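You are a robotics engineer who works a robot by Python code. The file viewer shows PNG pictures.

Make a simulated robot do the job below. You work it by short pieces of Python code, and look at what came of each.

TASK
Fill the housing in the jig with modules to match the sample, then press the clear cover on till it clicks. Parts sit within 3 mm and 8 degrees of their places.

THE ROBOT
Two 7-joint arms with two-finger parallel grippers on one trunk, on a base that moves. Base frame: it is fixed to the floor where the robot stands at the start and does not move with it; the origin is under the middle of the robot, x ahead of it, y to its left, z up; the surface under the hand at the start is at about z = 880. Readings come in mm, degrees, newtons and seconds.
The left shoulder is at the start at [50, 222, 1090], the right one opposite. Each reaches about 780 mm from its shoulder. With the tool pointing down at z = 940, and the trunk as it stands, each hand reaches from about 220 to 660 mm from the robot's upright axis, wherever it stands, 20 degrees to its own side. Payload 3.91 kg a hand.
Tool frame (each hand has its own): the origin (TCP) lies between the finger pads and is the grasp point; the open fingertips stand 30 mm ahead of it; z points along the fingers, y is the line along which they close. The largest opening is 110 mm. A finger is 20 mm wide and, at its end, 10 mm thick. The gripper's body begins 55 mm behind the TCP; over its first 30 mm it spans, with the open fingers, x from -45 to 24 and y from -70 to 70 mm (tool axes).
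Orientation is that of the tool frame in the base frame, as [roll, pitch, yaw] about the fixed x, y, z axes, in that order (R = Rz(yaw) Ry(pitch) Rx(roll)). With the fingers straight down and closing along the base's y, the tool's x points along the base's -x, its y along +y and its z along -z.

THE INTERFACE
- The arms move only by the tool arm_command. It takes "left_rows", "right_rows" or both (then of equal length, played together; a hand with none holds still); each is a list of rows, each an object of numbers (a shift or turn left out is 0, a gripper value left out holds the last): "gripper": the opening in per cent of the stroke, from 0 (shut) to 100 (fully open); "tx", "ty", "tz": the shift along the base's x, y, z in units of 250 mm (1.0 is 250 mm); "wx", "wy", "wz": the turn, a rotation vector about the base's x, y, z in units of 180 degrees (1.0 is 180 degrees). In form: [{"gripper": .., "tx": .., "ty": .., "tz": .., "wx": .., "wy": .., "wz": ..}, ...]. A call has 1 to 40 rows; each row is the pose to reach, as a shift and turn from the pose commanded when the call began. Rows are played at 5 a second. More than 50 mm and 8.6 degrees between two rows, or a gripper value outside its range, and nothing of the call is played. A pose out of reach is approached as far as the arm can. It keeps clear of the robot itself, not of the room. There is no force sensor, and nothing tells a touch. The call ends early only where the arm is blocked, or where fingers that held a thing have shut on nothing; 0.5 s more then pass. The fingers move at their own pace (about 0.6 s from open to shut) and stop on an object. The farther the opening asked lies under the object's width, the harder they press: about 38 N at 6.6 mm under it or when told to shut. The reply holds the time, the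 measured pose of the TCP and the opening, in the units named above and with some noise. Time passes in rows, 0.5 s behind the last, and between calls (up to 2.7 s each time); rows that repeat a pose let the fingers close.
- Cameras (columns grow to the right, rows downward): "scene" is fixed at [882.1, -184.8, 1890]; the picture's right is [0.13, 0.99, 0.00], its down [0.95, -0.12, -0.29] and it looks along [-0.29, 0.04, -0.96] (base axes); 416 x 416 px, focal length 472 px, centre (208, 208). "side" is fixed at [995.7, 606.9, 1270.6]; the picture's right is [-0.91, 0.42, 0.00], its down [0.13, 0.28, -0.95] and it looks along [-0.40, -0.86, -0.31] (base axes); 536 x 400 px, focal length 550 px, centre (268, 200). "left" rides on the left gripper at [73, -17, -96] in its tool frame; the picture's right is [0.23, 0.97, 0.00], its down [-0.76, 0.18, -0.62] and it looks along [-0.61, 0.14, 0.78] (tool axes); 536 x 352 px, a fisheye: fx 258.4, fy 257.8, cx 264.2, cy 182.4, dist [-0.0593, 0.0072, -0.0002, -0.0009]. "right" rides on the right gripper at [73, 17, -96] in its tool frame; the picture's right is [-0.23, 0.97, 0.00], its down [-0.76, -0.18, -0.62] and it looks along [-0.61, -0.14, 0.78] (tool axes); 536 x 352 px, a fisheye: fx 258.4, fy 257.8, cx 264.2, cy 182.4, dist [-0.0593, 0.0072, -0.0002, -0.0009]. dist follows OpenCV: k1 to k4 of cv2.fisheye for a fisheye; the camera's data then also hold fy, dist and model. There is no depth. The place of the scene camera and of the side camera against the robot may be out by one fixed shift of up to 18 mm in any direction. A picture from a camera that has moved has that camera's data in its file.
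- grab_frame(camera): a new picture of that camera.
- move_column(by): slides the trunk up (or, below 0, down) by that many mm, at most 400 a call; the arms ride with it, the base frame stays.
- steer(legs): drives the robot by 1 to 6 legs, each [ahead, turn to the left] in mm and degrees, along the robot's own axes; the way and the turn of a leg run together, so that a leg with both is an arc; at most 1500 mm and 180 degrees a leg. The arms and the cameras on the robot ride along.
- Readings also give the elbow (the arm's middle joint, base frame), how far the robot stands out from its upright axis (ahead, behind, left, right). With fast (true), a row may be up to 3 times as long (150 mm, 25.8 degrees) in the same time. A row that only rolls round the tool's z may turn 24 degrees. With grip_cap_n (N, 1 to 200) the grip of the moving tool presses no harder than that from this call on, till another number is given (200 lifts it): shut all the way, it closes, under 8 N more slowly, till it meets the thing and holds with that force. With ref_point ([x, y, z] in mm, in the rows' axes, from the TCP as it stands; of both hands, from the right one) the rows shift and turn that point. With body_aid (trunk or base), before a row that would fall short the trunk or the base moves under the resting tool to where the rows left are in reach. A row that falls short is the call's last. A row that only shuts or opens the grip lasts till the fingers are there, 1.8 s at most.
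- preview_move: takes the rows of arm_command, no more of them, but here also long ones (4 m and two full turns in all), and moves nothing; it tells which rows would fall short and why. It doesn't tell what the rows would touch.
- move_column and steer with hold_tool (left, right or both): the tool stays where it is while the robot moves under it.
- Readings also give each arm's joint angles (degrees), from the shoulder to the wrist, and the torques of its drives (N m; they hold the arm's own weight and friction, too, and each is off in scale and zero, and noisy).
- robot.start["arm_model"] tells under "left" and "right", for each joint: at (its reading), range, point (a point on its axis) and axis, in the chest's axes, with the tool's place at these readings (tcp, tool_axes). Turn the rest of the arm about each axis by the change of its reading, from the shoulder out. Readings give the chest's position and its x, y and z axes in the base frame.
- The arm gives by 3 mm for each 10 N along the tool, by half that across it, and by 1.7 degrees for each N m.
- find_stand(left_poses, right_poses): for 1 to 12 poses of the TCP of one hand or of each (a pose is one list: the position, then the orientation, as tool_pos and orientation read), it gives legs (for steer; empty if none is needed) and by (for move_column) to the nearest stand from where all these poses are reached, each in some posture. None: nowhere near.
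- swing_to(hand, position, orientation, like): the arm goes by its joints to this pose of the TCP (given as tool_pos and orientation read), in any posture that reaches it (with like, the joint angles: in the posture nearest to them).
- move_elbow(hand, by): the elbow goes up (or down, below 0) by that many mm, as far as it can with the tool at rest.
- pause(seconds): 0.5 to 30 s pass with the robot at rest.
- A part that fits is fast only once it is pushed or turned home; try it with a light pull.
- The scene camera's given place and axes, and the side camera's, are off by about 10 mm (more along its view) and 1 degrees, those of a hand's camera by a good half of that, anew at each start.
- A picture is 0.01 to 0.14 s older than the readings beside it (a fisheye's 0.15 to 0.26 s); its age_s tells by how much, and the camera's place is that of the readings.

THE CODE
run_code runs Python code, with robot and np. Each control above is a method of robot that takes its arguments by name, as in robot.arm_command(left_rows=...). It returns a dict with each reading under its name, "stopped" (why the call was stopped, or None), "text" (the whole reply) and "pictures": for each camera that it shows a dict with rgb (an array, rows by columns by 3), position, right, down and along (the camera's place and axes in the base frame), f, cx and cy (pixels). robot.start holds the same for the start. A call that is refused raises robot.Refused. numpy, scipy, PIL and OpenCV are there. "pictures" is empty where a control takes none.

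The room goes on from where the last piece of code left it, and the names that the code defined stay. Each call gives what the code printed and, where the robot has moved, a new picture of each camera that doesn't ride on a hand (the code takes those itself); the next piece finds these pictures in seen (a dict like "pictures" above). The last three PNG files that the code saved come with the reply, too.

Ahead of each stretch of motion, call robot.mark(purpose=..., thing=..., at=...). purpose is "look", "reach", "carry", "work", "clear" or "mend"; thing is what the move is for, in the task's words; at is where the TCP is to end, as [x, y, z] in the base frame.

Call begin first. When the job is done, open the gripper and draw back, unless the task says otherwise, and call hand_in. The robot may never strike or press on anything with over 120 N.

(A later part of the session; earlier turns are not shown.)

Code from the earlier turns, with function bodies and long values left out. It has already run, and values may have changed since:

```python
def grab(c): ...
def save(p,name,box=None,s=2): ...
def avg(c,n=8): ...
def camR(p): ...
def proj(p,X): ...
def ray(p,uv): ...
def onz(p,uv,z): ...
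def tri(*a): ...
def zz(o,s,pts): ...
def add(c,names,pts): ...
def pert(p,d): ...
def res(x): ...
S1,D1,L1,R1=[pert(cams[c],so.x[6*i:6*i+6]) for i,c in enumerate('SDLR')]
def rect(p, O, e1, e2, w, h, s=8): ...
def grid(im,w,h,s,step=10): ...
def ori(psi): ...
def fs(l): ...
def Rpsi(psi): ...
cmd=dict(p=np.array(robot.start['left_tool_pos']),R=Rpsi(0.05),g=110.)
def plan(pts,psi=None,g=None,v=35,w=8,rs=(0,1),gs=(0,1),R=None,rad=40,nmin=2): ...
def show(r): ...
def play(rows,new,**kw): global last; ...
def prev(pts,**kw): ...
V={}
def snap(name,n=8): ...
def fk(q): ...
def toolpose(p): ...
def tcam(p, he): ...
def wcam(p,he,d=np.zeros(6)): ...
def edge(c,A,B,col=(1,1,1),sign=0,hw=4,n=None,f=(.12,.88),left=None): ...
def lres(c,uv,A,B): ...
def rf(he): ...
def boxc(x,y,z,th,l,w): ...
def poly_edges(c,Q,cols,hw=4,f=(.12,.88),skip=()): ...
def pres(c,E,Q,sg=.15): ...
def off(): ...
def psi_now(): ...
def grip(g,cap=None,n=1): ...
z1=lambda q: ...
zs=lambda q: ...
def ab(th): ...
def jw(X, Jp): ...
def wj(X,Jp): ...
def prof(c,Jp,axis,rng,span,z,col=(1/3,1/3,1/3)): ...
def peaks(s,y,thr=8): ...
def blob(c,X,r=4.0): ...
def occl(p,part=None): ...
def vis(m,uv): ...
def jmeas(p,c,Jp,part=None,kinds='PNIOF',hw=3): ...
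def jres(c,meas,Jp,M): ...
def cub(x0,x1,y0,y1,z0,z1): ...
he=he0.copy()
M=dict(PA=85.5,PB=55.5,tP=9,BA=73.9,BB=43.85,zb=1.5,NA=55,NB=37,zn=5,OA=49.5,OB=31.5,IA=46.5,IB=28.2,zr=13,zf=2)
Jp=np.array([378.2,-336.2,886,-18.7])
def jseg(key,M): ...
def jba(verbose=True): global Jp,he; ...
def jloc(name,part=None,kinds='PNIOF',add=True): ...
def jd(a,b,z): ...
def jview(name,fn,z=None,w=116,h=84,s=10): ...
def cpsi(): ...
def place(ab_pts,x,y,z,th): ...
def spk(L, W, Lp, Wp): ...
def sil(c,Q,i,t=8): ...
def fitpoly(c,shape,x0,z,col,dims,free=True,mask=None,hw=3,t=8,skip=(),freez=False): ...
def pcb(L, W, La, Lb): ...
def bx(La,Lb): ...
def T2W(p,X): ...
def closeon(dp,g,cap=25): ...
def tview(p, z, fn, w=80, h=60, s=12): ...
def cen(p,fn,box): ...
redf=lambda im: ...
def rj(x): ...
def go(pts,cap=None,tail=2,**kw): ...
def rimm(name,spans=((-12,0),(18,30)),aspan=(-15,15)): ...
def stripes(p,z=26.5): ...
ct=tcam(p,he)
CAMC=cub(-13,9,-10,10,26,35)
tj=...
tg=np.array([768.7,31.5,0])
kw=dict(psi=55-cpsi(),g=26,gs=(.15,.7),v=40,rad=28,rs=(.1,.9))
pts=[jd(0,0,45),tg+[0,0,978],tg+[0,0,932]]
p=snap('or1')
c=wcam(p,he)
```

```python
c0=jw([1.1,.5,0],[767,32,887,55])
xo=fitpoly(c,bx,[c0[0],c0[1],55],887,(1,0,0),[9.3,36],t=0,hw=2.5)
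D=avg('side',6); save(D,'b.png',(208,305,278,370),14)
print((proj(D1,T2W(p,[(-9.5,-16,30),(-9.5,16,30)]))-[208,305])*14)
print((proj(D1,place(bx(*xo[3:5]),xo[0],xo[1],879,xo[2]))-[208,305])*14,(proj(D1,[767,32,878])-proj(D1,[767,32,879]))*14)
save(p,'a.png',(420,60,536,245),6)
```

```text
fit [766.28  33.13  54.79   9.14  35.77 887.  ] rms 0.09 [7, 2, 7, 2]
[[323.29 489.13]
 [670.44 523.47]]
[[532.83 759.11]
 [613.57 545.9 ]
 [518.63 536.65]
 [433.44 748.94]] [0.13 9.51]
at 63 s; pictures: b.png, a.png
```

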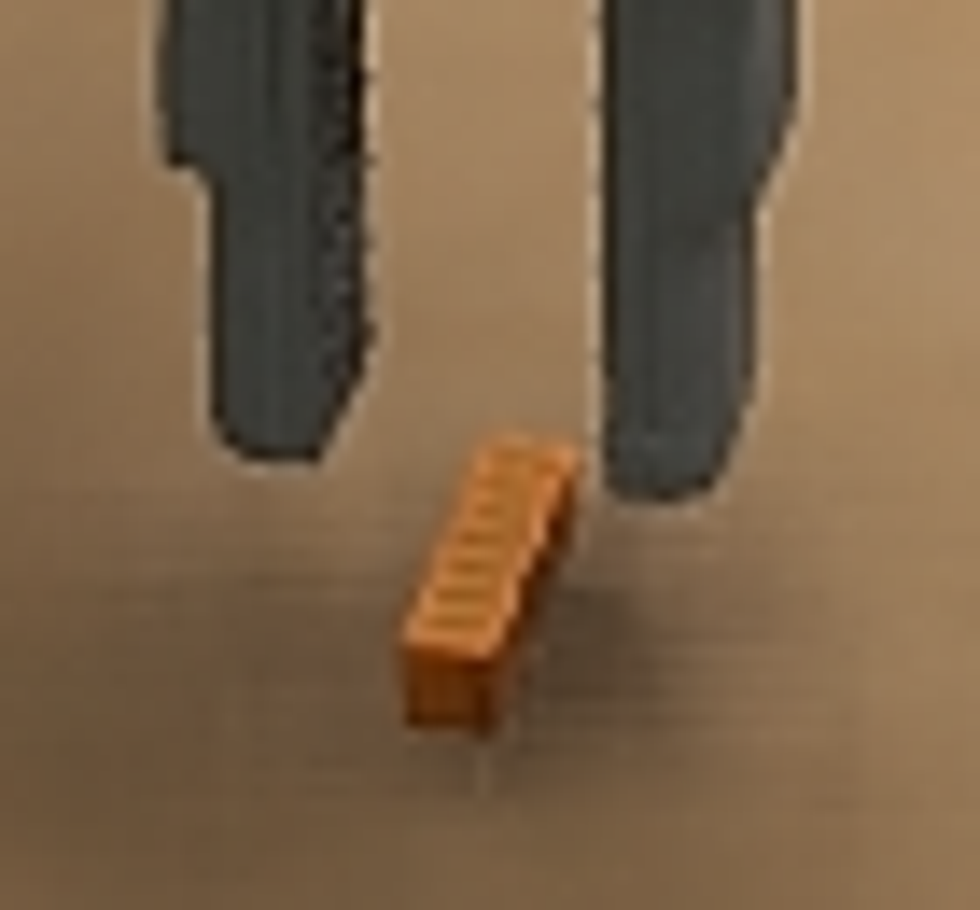

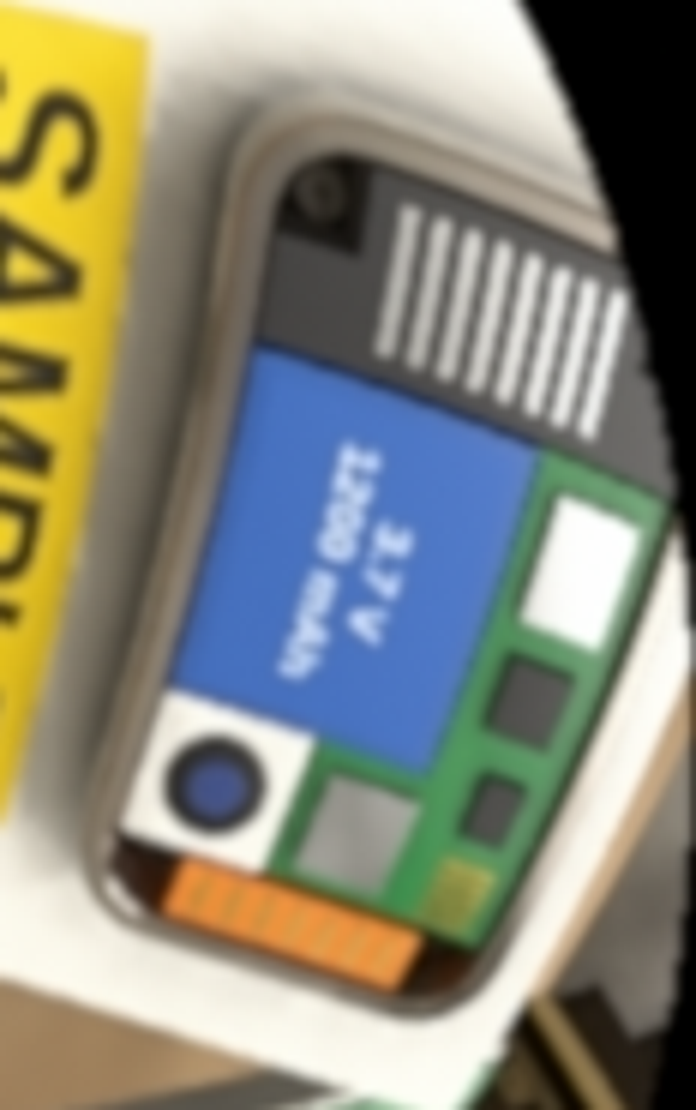

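```python
o=p['tp'][0]-cmd['p']
tg=np.array([xo[0],xo[1],913.5])-o
go([tg],v=8,tail=1)
closeon([0,0,0],0,20)
p=snap('or2'); print(p['tp'][0]); tview(p,26.5,'a.png',60,60,14)
D=avg('side',6); save(D,'b.png',(208,305,278,370),14)
ct=tcam(p,he); print(peaks(*prof(ct,[0,0,0,0],'b',(-25,25),(-2,3),26.5,(1,0,0)),8))
save(p,'c.png',(20,110,190,220),7)
```

```text
t 64.1 stopped None pos [768.0, 30.8, 915.7] ori [-179.8, -0.1, -125.1] w 24.7 | pos-cmd [-0.49 -1.   -0.71]
  q [117.9, 106.5, -107.1, 98.9, -96.2, 100.6, -73.3] tau [2.37, -6.5, 4.87, 0.55, 0.06, -0.01, -0.08] elbow [576.7, 245.9, 1054.4] base [141.2, -31.8, -58.4] chest [139.4, -28.6, 1090.9]
t 65.0 stopped None pos [768.0, 30.8, 915.6] ori [-179.8, -0.1, -125.1] w 8.0 | pos-cmd [-0.49 -1.   -0.81]
  q [117.9, 106.5, -107.2, 98.9, -96.2, 100.5, -73.3] tau [2.77, -6.19, 5.28, 1.32, 0.01, 0.04, 0.02] elbow [576.7, 245.9, 1054.4] base [141.2, -31.8, -58.4] chest [139.4, -28.6, 1090.8]
cam in tool [ 72.68 -15.61 -97.42] [ 22.83  97.36   0.13 -76.09  17.93 -62.36 -60.74  14.14  78.17]
Traceback (most recent call last):
  File "code54", line 6, in <module>
    p=snap('or2'); print(p['tp'][0]); tview(p,26.5,'a.png',60,60,14)
                         ~^^^^^^
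KeyError: 'tp'
at 65 s; pictures: scene, side
```

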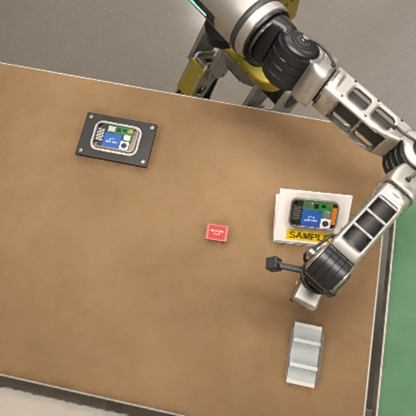

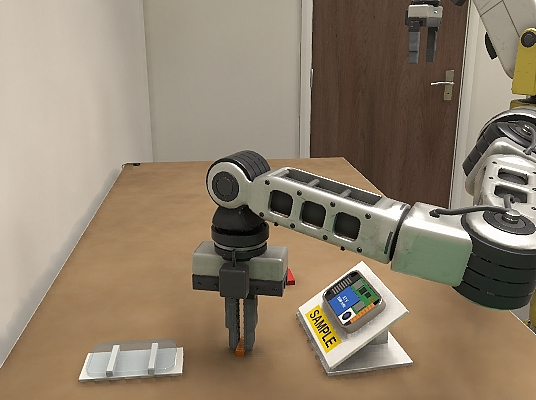

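```python
p=V['or2']; c=wcam(p,he); print(p['tp'][0]); tview(p,26.5,'a.png',60,60,14)
D=avg('side',6); save(D,'b.png',(208,305,278,370),14)
ct=tcam(p,he); print(peaks(*prof(ct,[0,0,0,0],'b',(-25,25),(-2,3),26.5,(1,0,0)),8))
for v,sp in [('or1',(-3,1)),('or2',(-2,2))]:
    pk=peaks(*prof(tcam(V[v],he),[0,0,0,0],'b',(-25,30),sp,26.5,(0,1,0)),12); print(v,pk)
save(p,'c.png',(20,110,190,220),7)
```

```text
[767.66  31.55 915.29]
[(-14.8, 27), (-12.45, -31), (-9.9, 28), (-7.7, -34), (-5.2, 22), (-3.1, -27), (-0.5, 13), (1.45, -11), (4.15, 14), (8.9, 18), (11.6, 10), (13.7, 9), (16.45, 8), (18.65, -43)]
or1 [(-6.0, 23), (-3.95, -21), (-1.75, 28), (0.2, -28), (2.4, 28), (4.3, -27), (6.55, 26), (8.55, -23), (10.8, 25), (12.7, -25), (15.0, 25), (16.85, -26), (19.15, 28), (20.95, -27), (23.8, -40), (26.3, 21)]
or2 [(-14.7, 33), (-12.4, -35), (-9.95, 34), (-7.7, -39), (-5.2, 29), (-3.05, -34), (-0.5, 20), (1.55, -20), (4.1, 21), (6.1, -15), (8.85, 28), (10.75, -14), (13.5, 28), (15.4, -21), (18.6, -32), (21.7, 19)]
at 65 s; pictures: a.png, b.png, c.png
```

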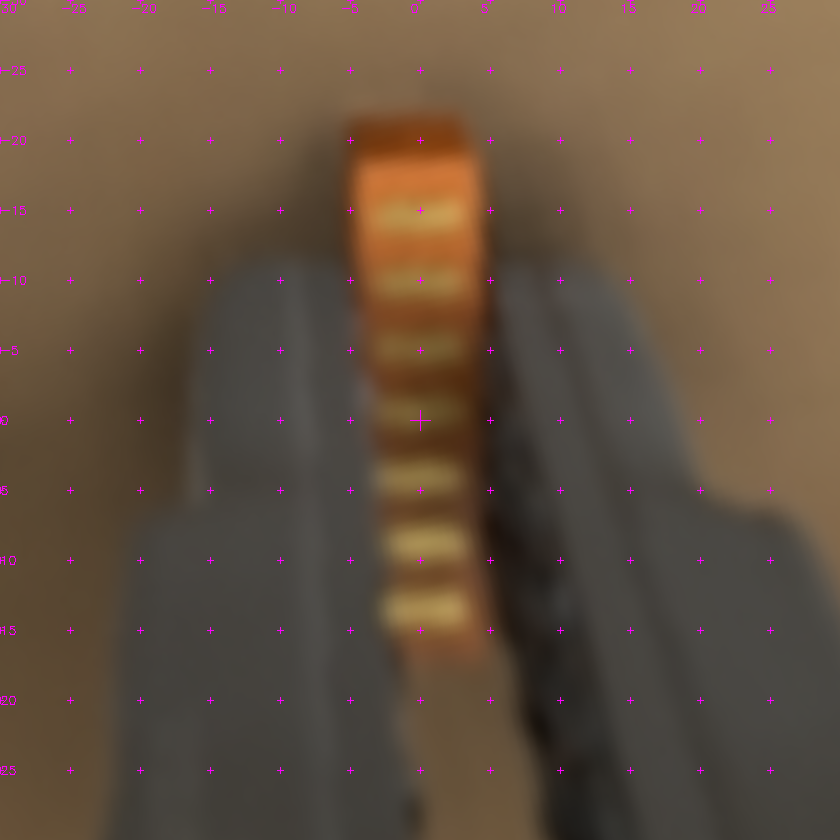

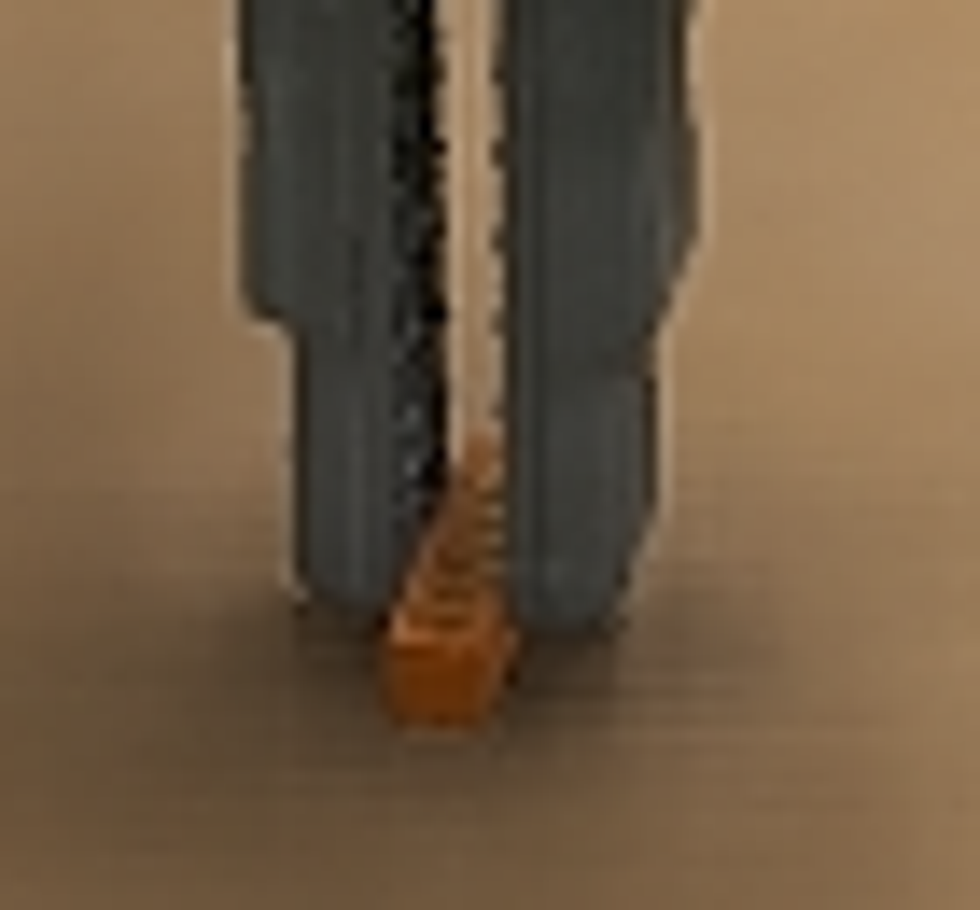

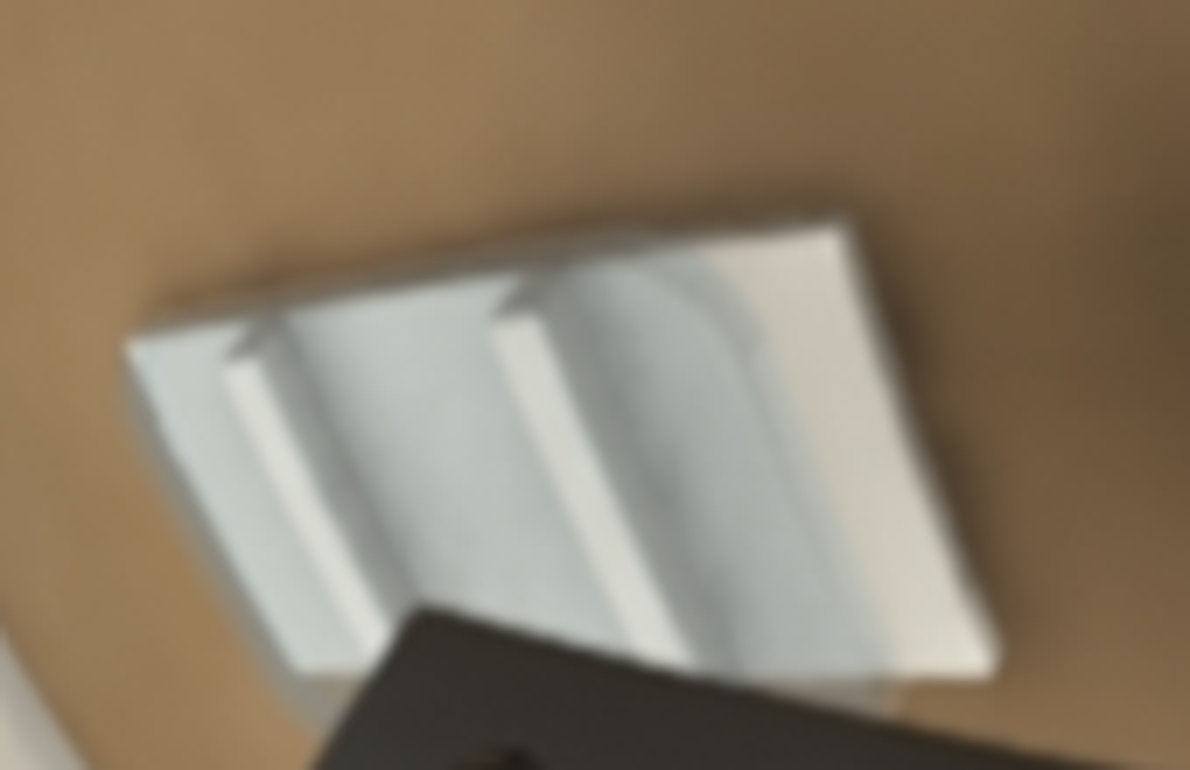

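```python
OFFJ=np.array([-.3,-1.6,-1.4])
T=jw(np.array([41.6,.8,50])-OFFJ,Jp)
robot.mark(purpose='carry',thing='orange connector module',at=[float(T[0]),float(T[1]),931])
go([jd(0,0,65),T+[0,0,36],T],psi=Jp[3]-.15-cpsi(),v=40,rad=28,rs=(.08,.9))
p=snap('or3'); ORC=cub(-18,19,-5,5,27,36)
jloc('or3',ORC); jview('or3','a.png',z=9.8); tview(p,27.3,'b.png',70,90,10)
c=wcam(p,he,p['d'])
for sp in [(-20,-17),(-16,-12)]:
    print(peaks(*prof(c,Jp,'a',(30,60),sp,M['zr']),5))
print(peaks(*prof(c,Jp,'a',(30,45),(-26,-12),9.8,(0,1,0)),5))
```

```text
t 68.9 stopped None pos [393.7, -297.9, 938.6] ori [-179.9, 0.1, 161.0] w 7.9 | pos-cmd [ 0.28 -0.36 -1.3 ]
  q [105.6, 31.0, -99.0, 115.6, -78.3, 83.6, -57.4] tau [12.49, 0.31, 4.99, -0.29, 0.08, -0.02, -0.05] elbow [603.1, -102.0, 1159.0] base [141.2, -31.8, -58.4] chest [140.3, -28.1, 1090.4]
cam in tool [ 74.25 -15.64 -98.2 ] [ 22.71  97.39  -0.26 -76.14  17.59 -62.39 -60.72  14.36  78.15]
or3 cost 40.4/75 d [-0.62  0.05  0.2  -0.03  0.17 -0.08] TCP in jig [42.34  1.79 50.39] psi rel -0.28 | true-cmd [ 0.44 -0.61 -1.01]
[(31.15, -5), (36.0, -22), (44.1, -15), (45.85, 42), (50.3, 40), (54.05, -60)]
[(36.1, -8), (37.9, 18), (45.75, 7), (50.2, 45), (54.0, -56)]
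[(36.2, -24), (38.05, 5), (41.7, -5)]
at 69 s; pictures: scene, side, a.png, b.png
```

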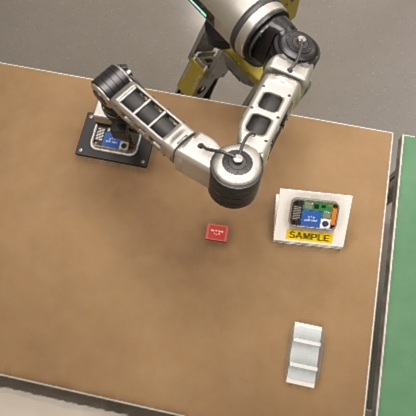

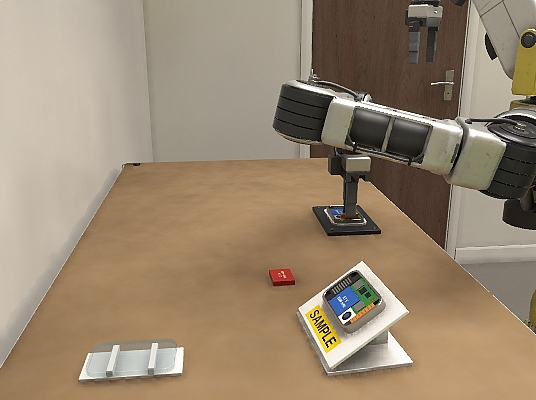

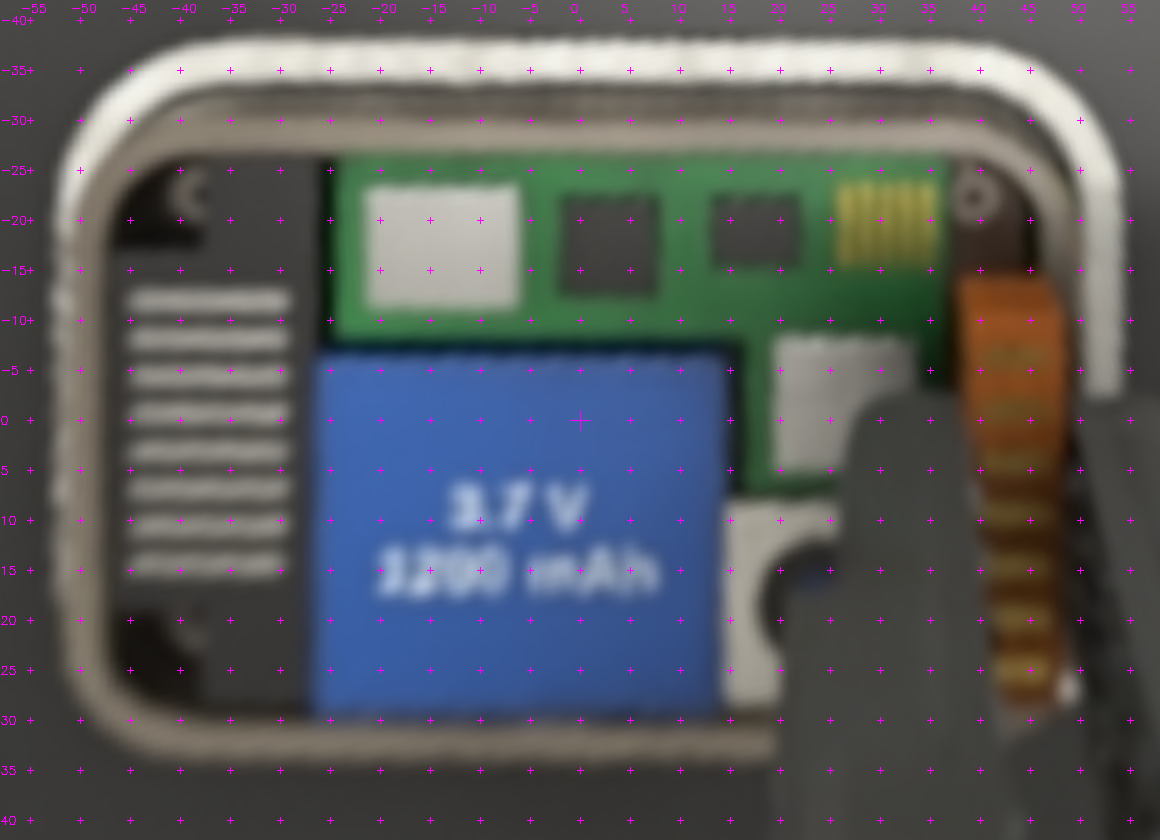

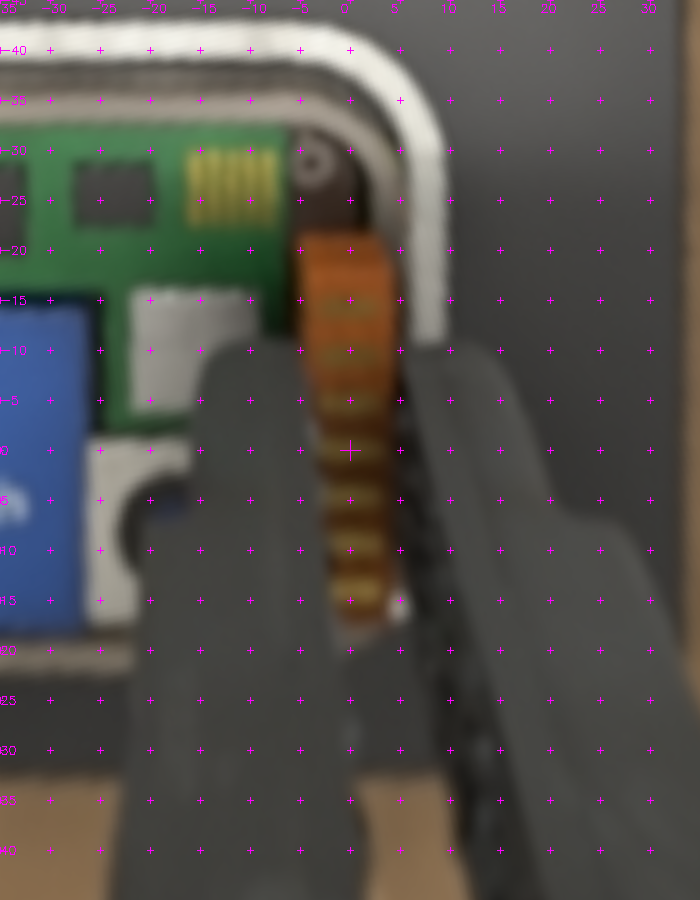

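```python
def orm(name):
    p=V[name]; tj,ps=jloc(name,ORC); jview(name,'a.png',z=9.8); c=wcam(p,he,p['d'])
    print(' wall',peaks(*prof(c,Jp,'a',(42,58),(-20.5,-18.5),M['zr'],(0,0,1)),5),' pcb',peaks(*prof(c,Jp,'a',(32,42),(-15,-9),9.8,(-1,1,0)),3))
    ea,eb=ab(Jp[3]); save(grid(rect(c,jw([41,-14,10.5],Jp),ea,eb,36,36,25),36,36,25,2),'b.png',s=1)
    return tj
print(peaks(*prof(tcam(p,he),[0,0,0,0],'a',(-8,8),(14,18),27.3,(1,0,-1)),5))
go([jd(-1.05,-.55,-2.6)],psi=.25,v=1.5)
p=snap('or4'); tj=orm('or4')
```

```text
[(-4.9, 40), (4.5, -40)]
t 69.8 stopped None pos [392.2, -297.6, 936.9] ori [180.0, 0.1, 161.4] w 7.9 | pos-cmd [-0.36  0.76 -0.4 ]
  q [105.3, 30.7, -99.2, 115.5, -78.8, 83.3, -56.7] tau [12.22, -0.67, 5.13, -0.13, 0.08, 0.01, -0.03] elbow [605.1, -108.1, 1160.3] base [141.2, -31.8, -58.4] chest [140.2, -28.1, 1090.4]
cam in tool [ 72.13 -17.79 -96.43] [ 22.77  97.37   0.12 -76.11  17.88 -62.35 -60.73  14.11  78.18]
or4 cost 37.8/73 d [-0.39  0.02  0.1  -0.06  0.16  0.02] TCP in jig [40.95  1.57 47.69] psi rel 0.25 | true-cmd [ 0.1  -0.28 -1.11]
 wall [(44.1, -17), (46.0, 43), (48.25, -5), (50.15, 50), (53.9, -67)]  pcb [(36.35, -36)]
at 70 s; pictures: scene, side, a.png, b.png
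```

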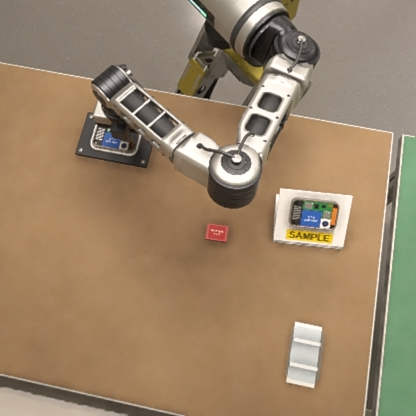

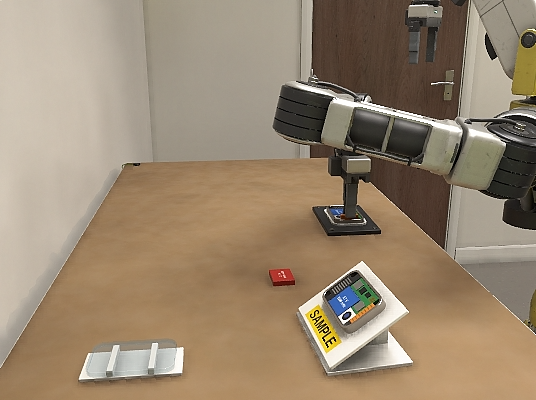

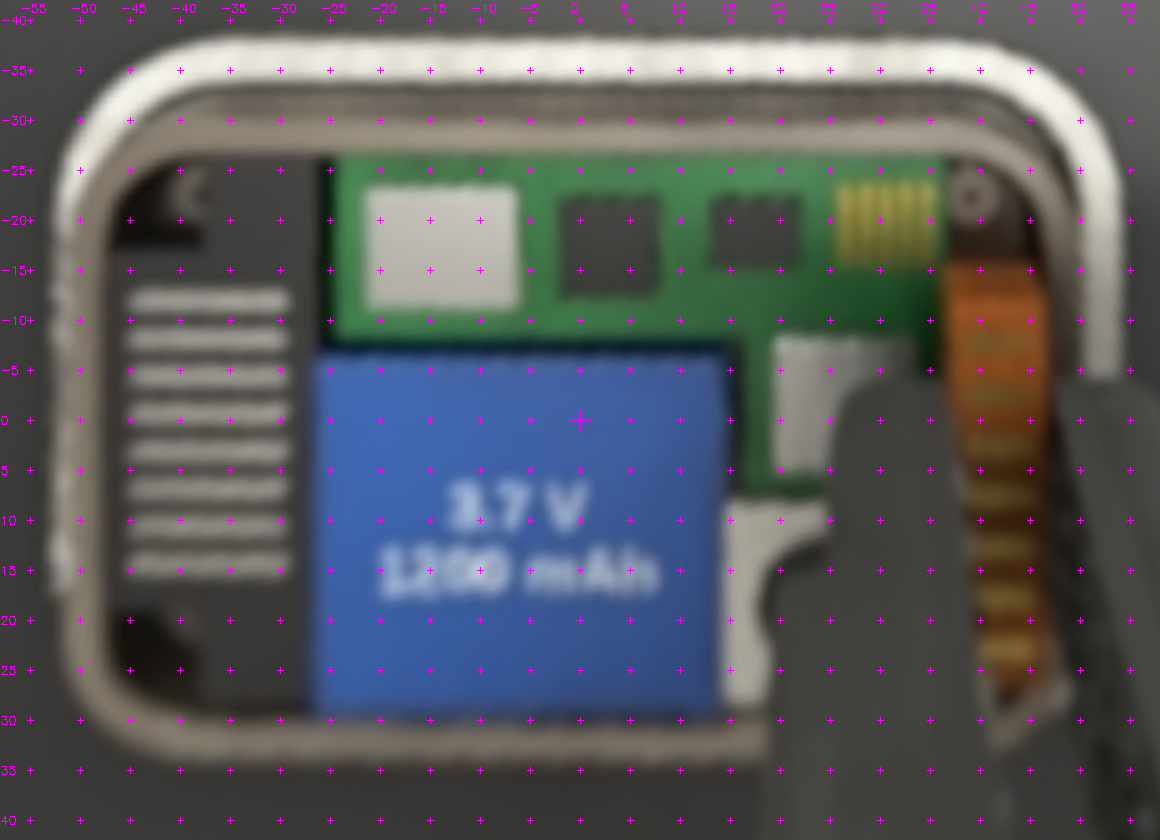

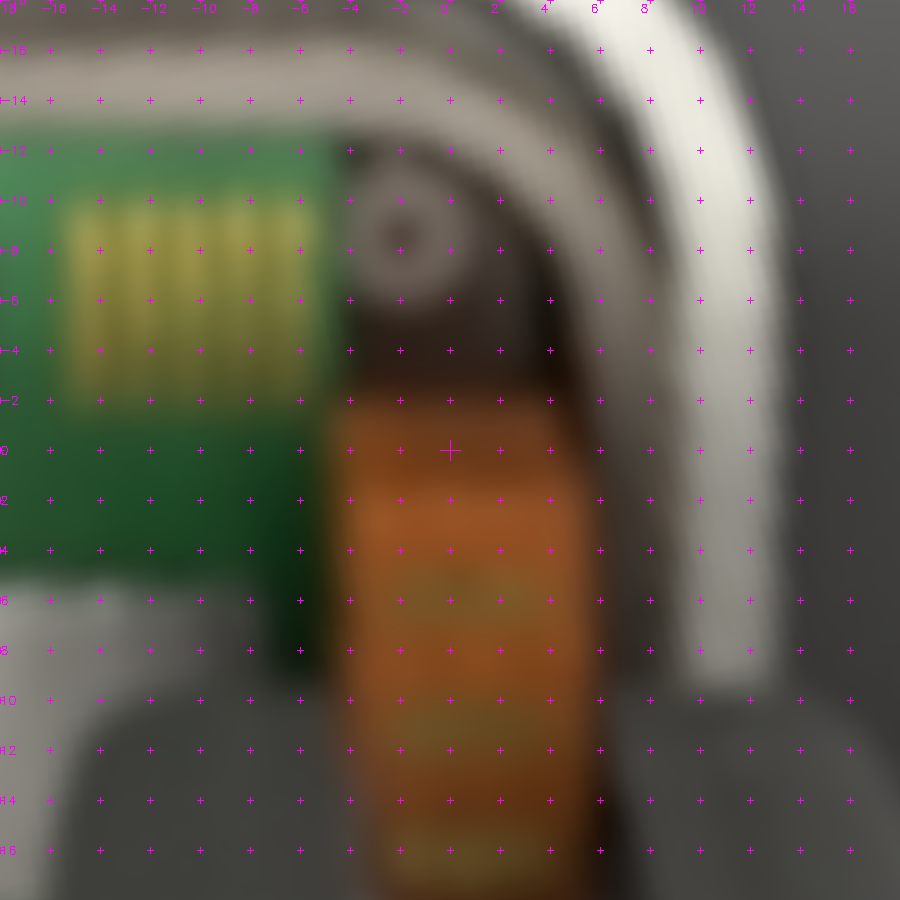

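```python
go([jd(.5,-.3,-1.9)],v=1.5)
p=snap('or5'); tj=orm('or5')
```

```text
t 70.7 stopped None pos [390.6, -298.7, 935.4] ori [180.0, 0.1, 161.4] w 7.9 | pos-cmd [-1.84 -0.91 -0.  ]
  q [105.1, 30.7, -99.3, 115.5, -79.0, 83.2, -56.6] tau [11.77, -0.72, 4.73, -0.4, 0.1, 0.08, -0.1] elbow [605.5, -104.4, 1159.0] base [141.2, -31.8, -58.4] chest [140.3, -28.1, 1090.4]
cam in tool [ 72.17 -16.43 -97.33] [ 22.77  97.37   0.07 -76.11  17.85 -62.36 -60.74  14.15  78.17]
or5 cost 46.1/79 d [ 0.8   0.53 -0.79 -0.1   0.15 -0.  ] TCP in jig [40.96  1.36 45.75] psi rel 0.22 | true-cmd [-0.39 -0.19 -1.15]
 wall [(44.1, -15), (46.15, 45), (48.4, -7), (50.15, 47), (53.9, -61)]  pcb [(36.3, -36)]
at 71 s; pictures: scene, side, a.png, b.png
```

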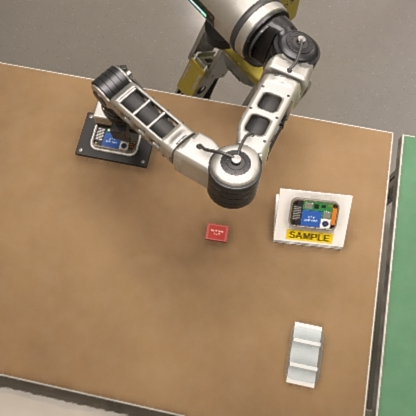

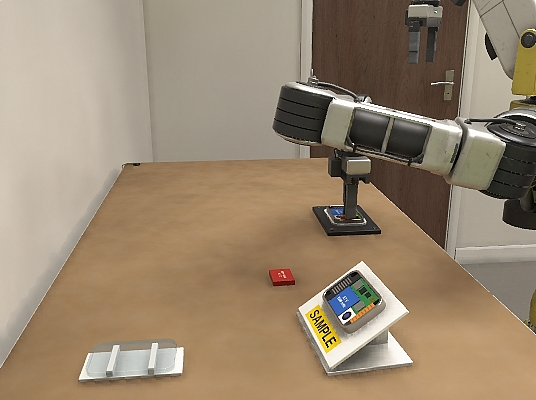

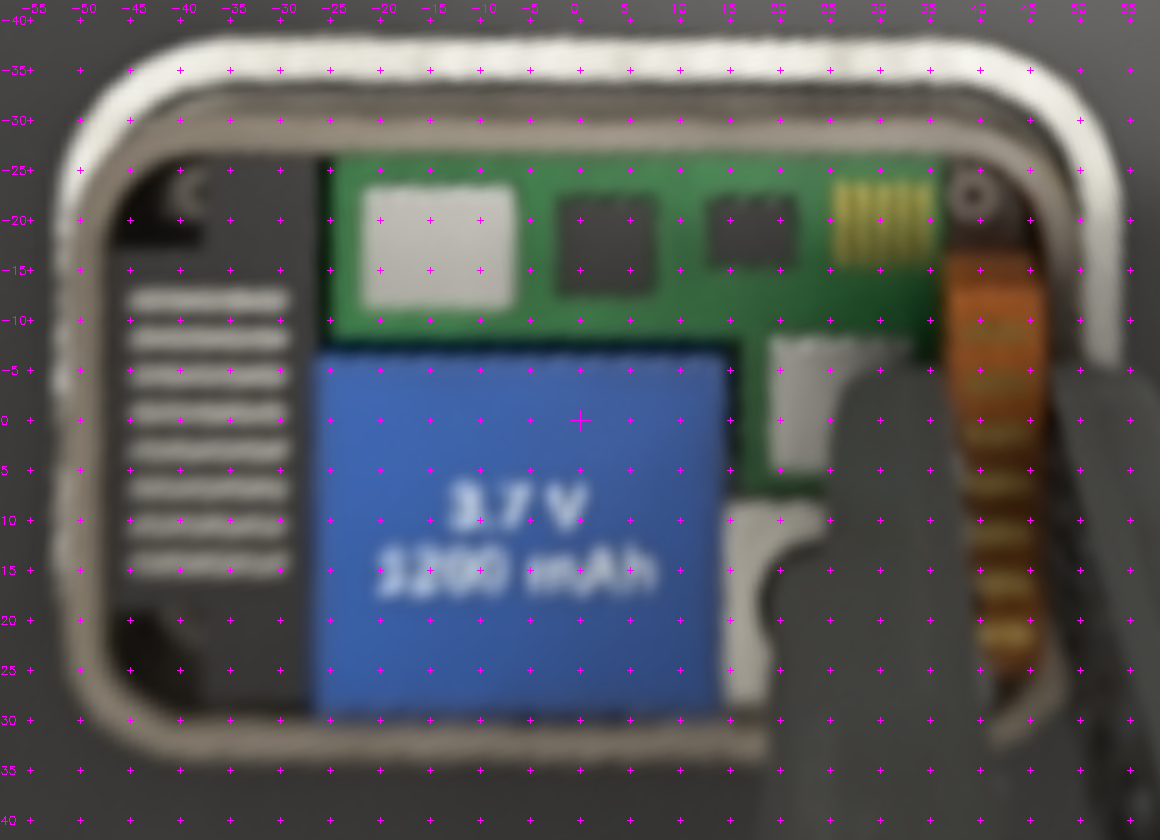

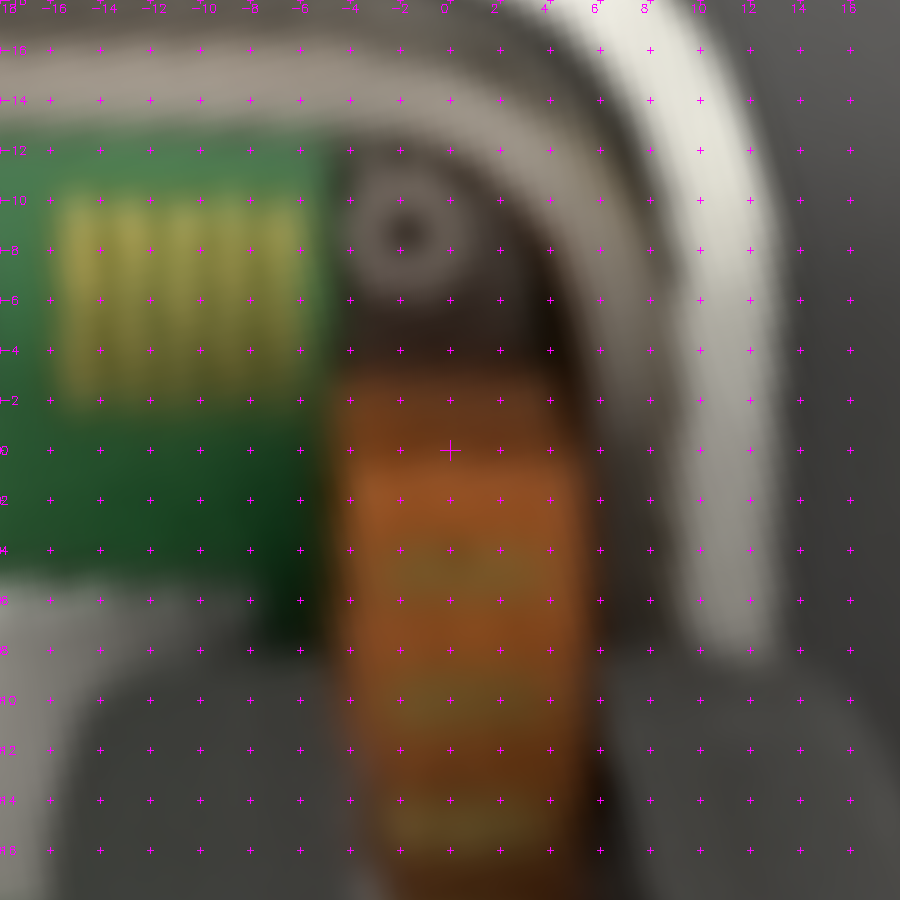

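```python
go([jd(.3,0,-1),jd(.3,0,-3.7)],v=1.5,rad=.3)
p=snap('or6'); tj=orm('or6'); tview(p,27.3,'c.png',70,90,10)
```

```text
t 72.0 stopped None pos [391.4, -299.6, 931.7] ori [180.0, 0.1, 161.4] w 7.9 | pos-cmd [-1.14 -2.09 -0.  ]
  q [104.7, 30.6, -99.6, 115.7, -79.5, 82.9, -56.3] tau [11.38, -1.03, 4.47, -0.41, 0.04, -0.09, -0.1] elbow [605.7, -107.1, 1154.5] base [141.2, -31.8, -58.4] chest [140.2, -28.0, 1090.4]
cam in tool [ 74.96 -14.73 -97.13] [ 22.9   97.34   0.08 -76.11  17.95 -62.33 -60.68  14.21  78.2 ]
or6 cost 47.6/76 d [ 0.28  1.04 -0.34 -0.05  0.17 -0.04] TCP in jig [41.56  0.31 42.39] psi rel 0.23 | true-cmd [-0.09 -1.24 -0.81]
 wall [(46.15, 37), (48.7, -5), (50.3, 45), (53.85, -57)]  pcb [(36.6, -33), (39.35, 3)]
at 72 s; pictures: scene, side, a.png, b.png, c.png
```

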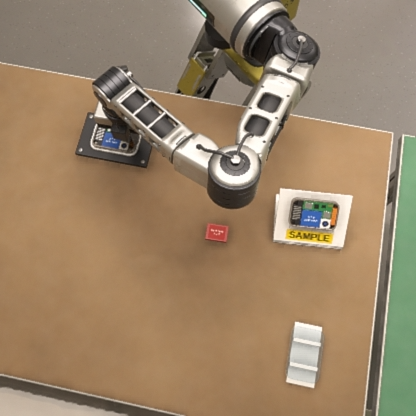

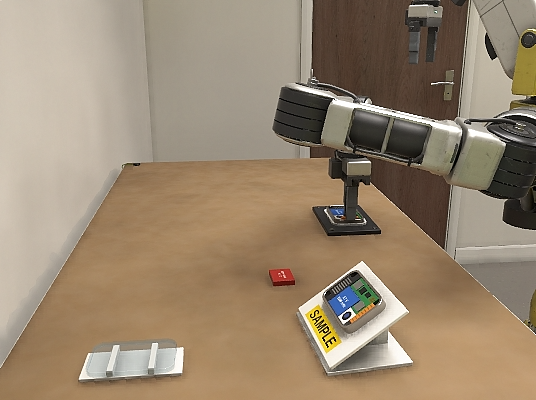

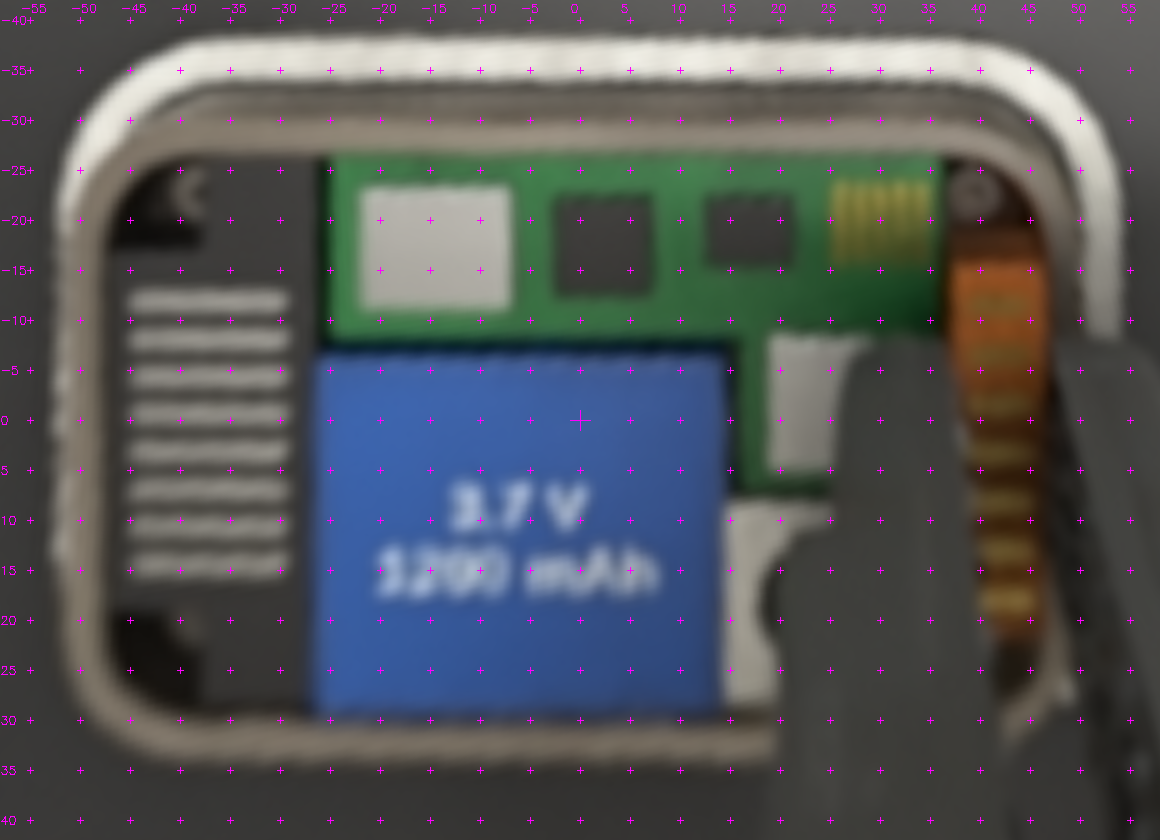

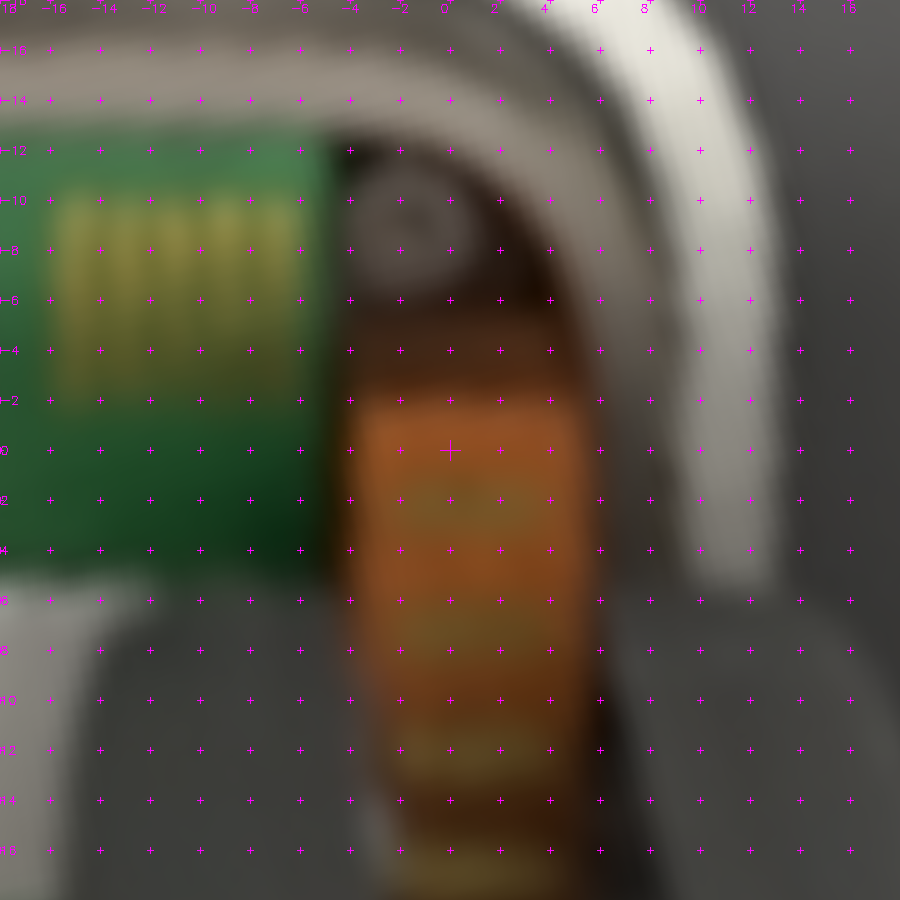

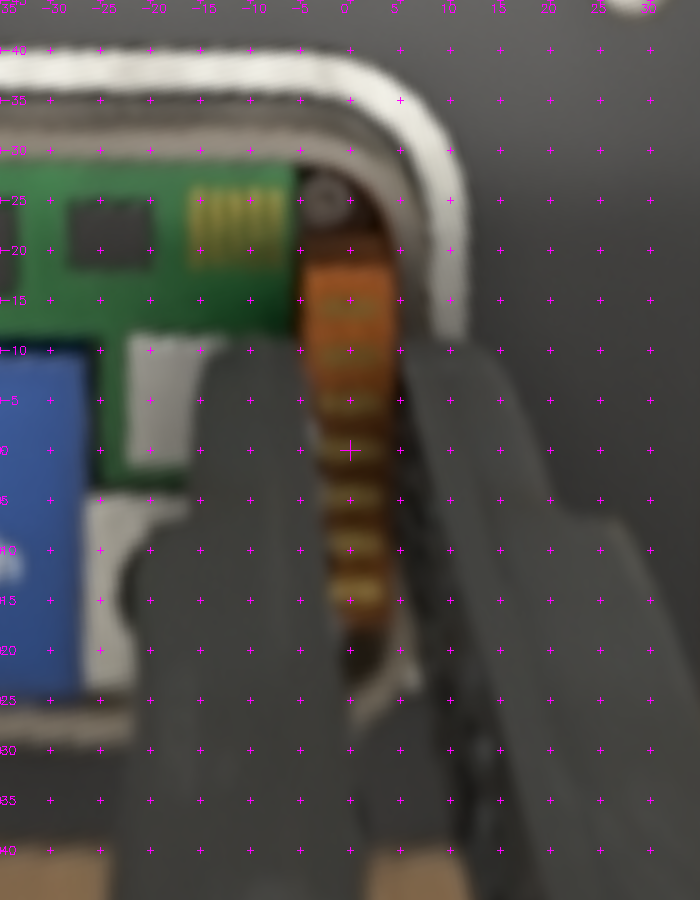

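```python
go([jd(-.15,.7,-.4)],v=1.5)
p=snap('or7'); tj,ps=jloc('or7',ORC,add=False)
if .5<tj[1]<1.7:
    grip(16,n=2)
    p=snap('or8'); tj=orm('or8')
    print(peaks(*prof(tcam(p,he),[0,0,0,0],'b',(-25,30),(-2,2),26.5,(0,1,0)),8))
```

```text
t 72.9 stopped None pos [391.6, -299.7, 931.7] ori [179.9, -0.1, 161.5] w 7.9 | pos-cmd [-1.55 -1.82  0.4 ]
  q [104.7, 30.7, -99.6, 115.7, -79.5, 82.8, -56.5] tau [11.03, 0.68, 3.97, -0.33, -0.16, 0.13, -0.11] elbow [605.7, -107.1, 1154.5] base [141.1, -31.8, -58.4] chest [140.1, -28.0, 1090.5]
cam in tool [ 75.19 -14.18 -96.99] [ 22.67  97.39   0.39 -76.02  17.95 -62.44 -60.88  13.86  78.11]
or7 cost 54.6/76 d [ 0.16  0.96 -0.28 -0.09  0.12 -0.09] TCP in jig [41.48  0.45 42.43] psi rel 0.21 | true-cmd [-0.02 -1.8  -0.37]
at 73 s; pictures: scene, side
```

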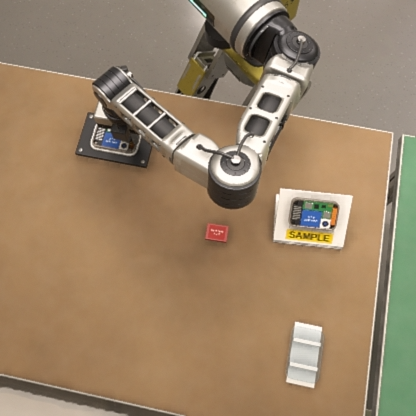

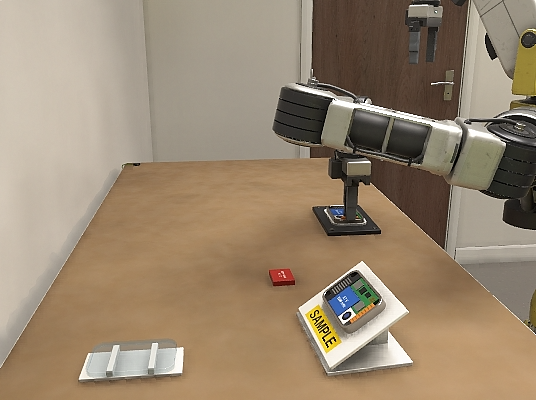

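```python
go([jd(0,-.2,1.0)],v=1.5)
p=snap('or7'); tj,ps=jloc('or7',ORC,add=False)
if .5<tj[1]<1.7:
    grip(16,n=2)
    p=snap('or8'); tj=orm('or8')
    print(peaks(*prof(tcam(p,he),[0,0,0,0],'b',(-25,30),(-2,2),26.5,(0,1,0)),8))
```

```text
t 73.8 stopped None pos [391.5, -299.7, 931.8] ori [-179.9, 0.1, 161.6] w 7.9 | pos-cmd [-1.46 -1.89 -0.5 ]
  q [104.7, 30.7, -99.5, 115.8, -79.5, 82.9, -56.4] tau [11.59, -0.43, 5.16, 0.2, 0.06, -0.02, -0.06] elbow [605.7, -107.1, 1154.5] base [141.2, -31.8, -58.4] chest [140.3, -28.1, 1090.4]
cam in tool [ 74.94 -14.51 -97.11] [ 22.59  97.42  -0.06 -76.19  17.62 -62.33 -60.71  14.12  78.2 ]
or7 cost 46.5/75 d [ 0.26  1.05 -0.43 -0.    0.2  -0.12] TCP in jig [41.56  0.43 42.38] psi rel 0.24 | true-cmd [ 0.06 -1.62 -1.42]
at 74 s; pictures: scene, side
```

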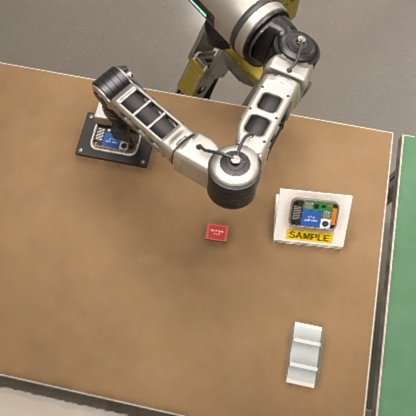

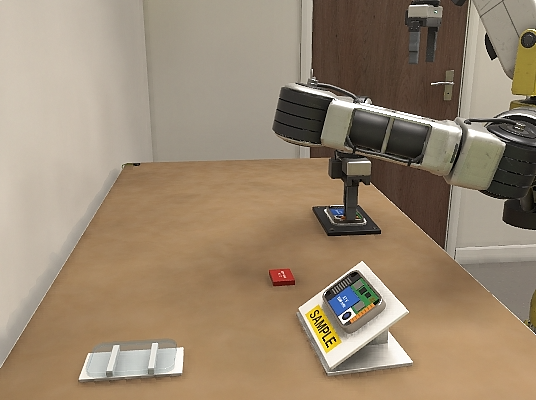

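```python
go([jd(0,.8,0)],v=1.5,tail=0)
grip(16,n=2)
p=snap('or8'); tj=orm('or8')
print(peaks(*prof(tcam(p,he),[0,0,0,0],'b',(-25,30),(-2,2),26.5,(0,1,0)),8))
```

```text
t 74.5 stopped None pos [391.9, -298.5, 933.0] ori [-179.9, 0.1, 161.6] w 7.9 | pos-cmd [-1.82 -0.43  0.7 ]
  q [104.7, 30.8, -99.5, 115.8, -79.5, 82.9, -56.5] tau [11.47, 0.14, 5.34, -0.54, 0.1, 0.13, -0.06] elbow [606.4, -109.5, 1154.4] base [141.1, -31.8, -58.4] chest [140.3, -28.1, 1090.4]
t 75.3 stopped None pos [392.0, -298.5, 932.9] ori [-179.9, 0.1, 161.6] w 16.1 | pos-cmd [-1.72 -0.43  0.6 ]
  q [104.7, 30.8, -99.5, 115.7, -79.5, 82.9, -56.5] tau [12.09, -0.72, 4.9, -0.58, 0.04, 0.07, -0.12] elbow [606.4, -109.5, 1154.4] base [141.2, -31.8, -58.4] chest [140.3, -28.1, 1090.4]
cam in tool [ 73.02 -16.5  -95.8 ] [ 22.62  97.41  -0.19 -76.12  17.55 -62.44 -60.79  14.27  78.11]
or8 cost 44.5/77 d [ 0.03  0.82 -0.8  -0.02  0.2  -0.13] TCP in jig [41.66  1.4  42.51] psi rel 0.25 | true-cmd [ 0.16 -1.45 -1.29]
 wall [(46.5, 42), (50.1, 41), (53.8, -57)]  pcb [(36.5, -42)]
[(-22.65, -25), (-14.4, 20), (-11.9, 27), (-9.65, -29), (-7.25, 30), (-5.05, -33), (-2.85, 29), (-0.65, -29), (1.7, 28), (3.8, -26), (6.25, 22), (8.3, -18), (10.75, 12), (20.2, -32), (24.0, 14), (29.2, 35)]
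at 75 s; pictures: scene, side, a.png, b.png
```

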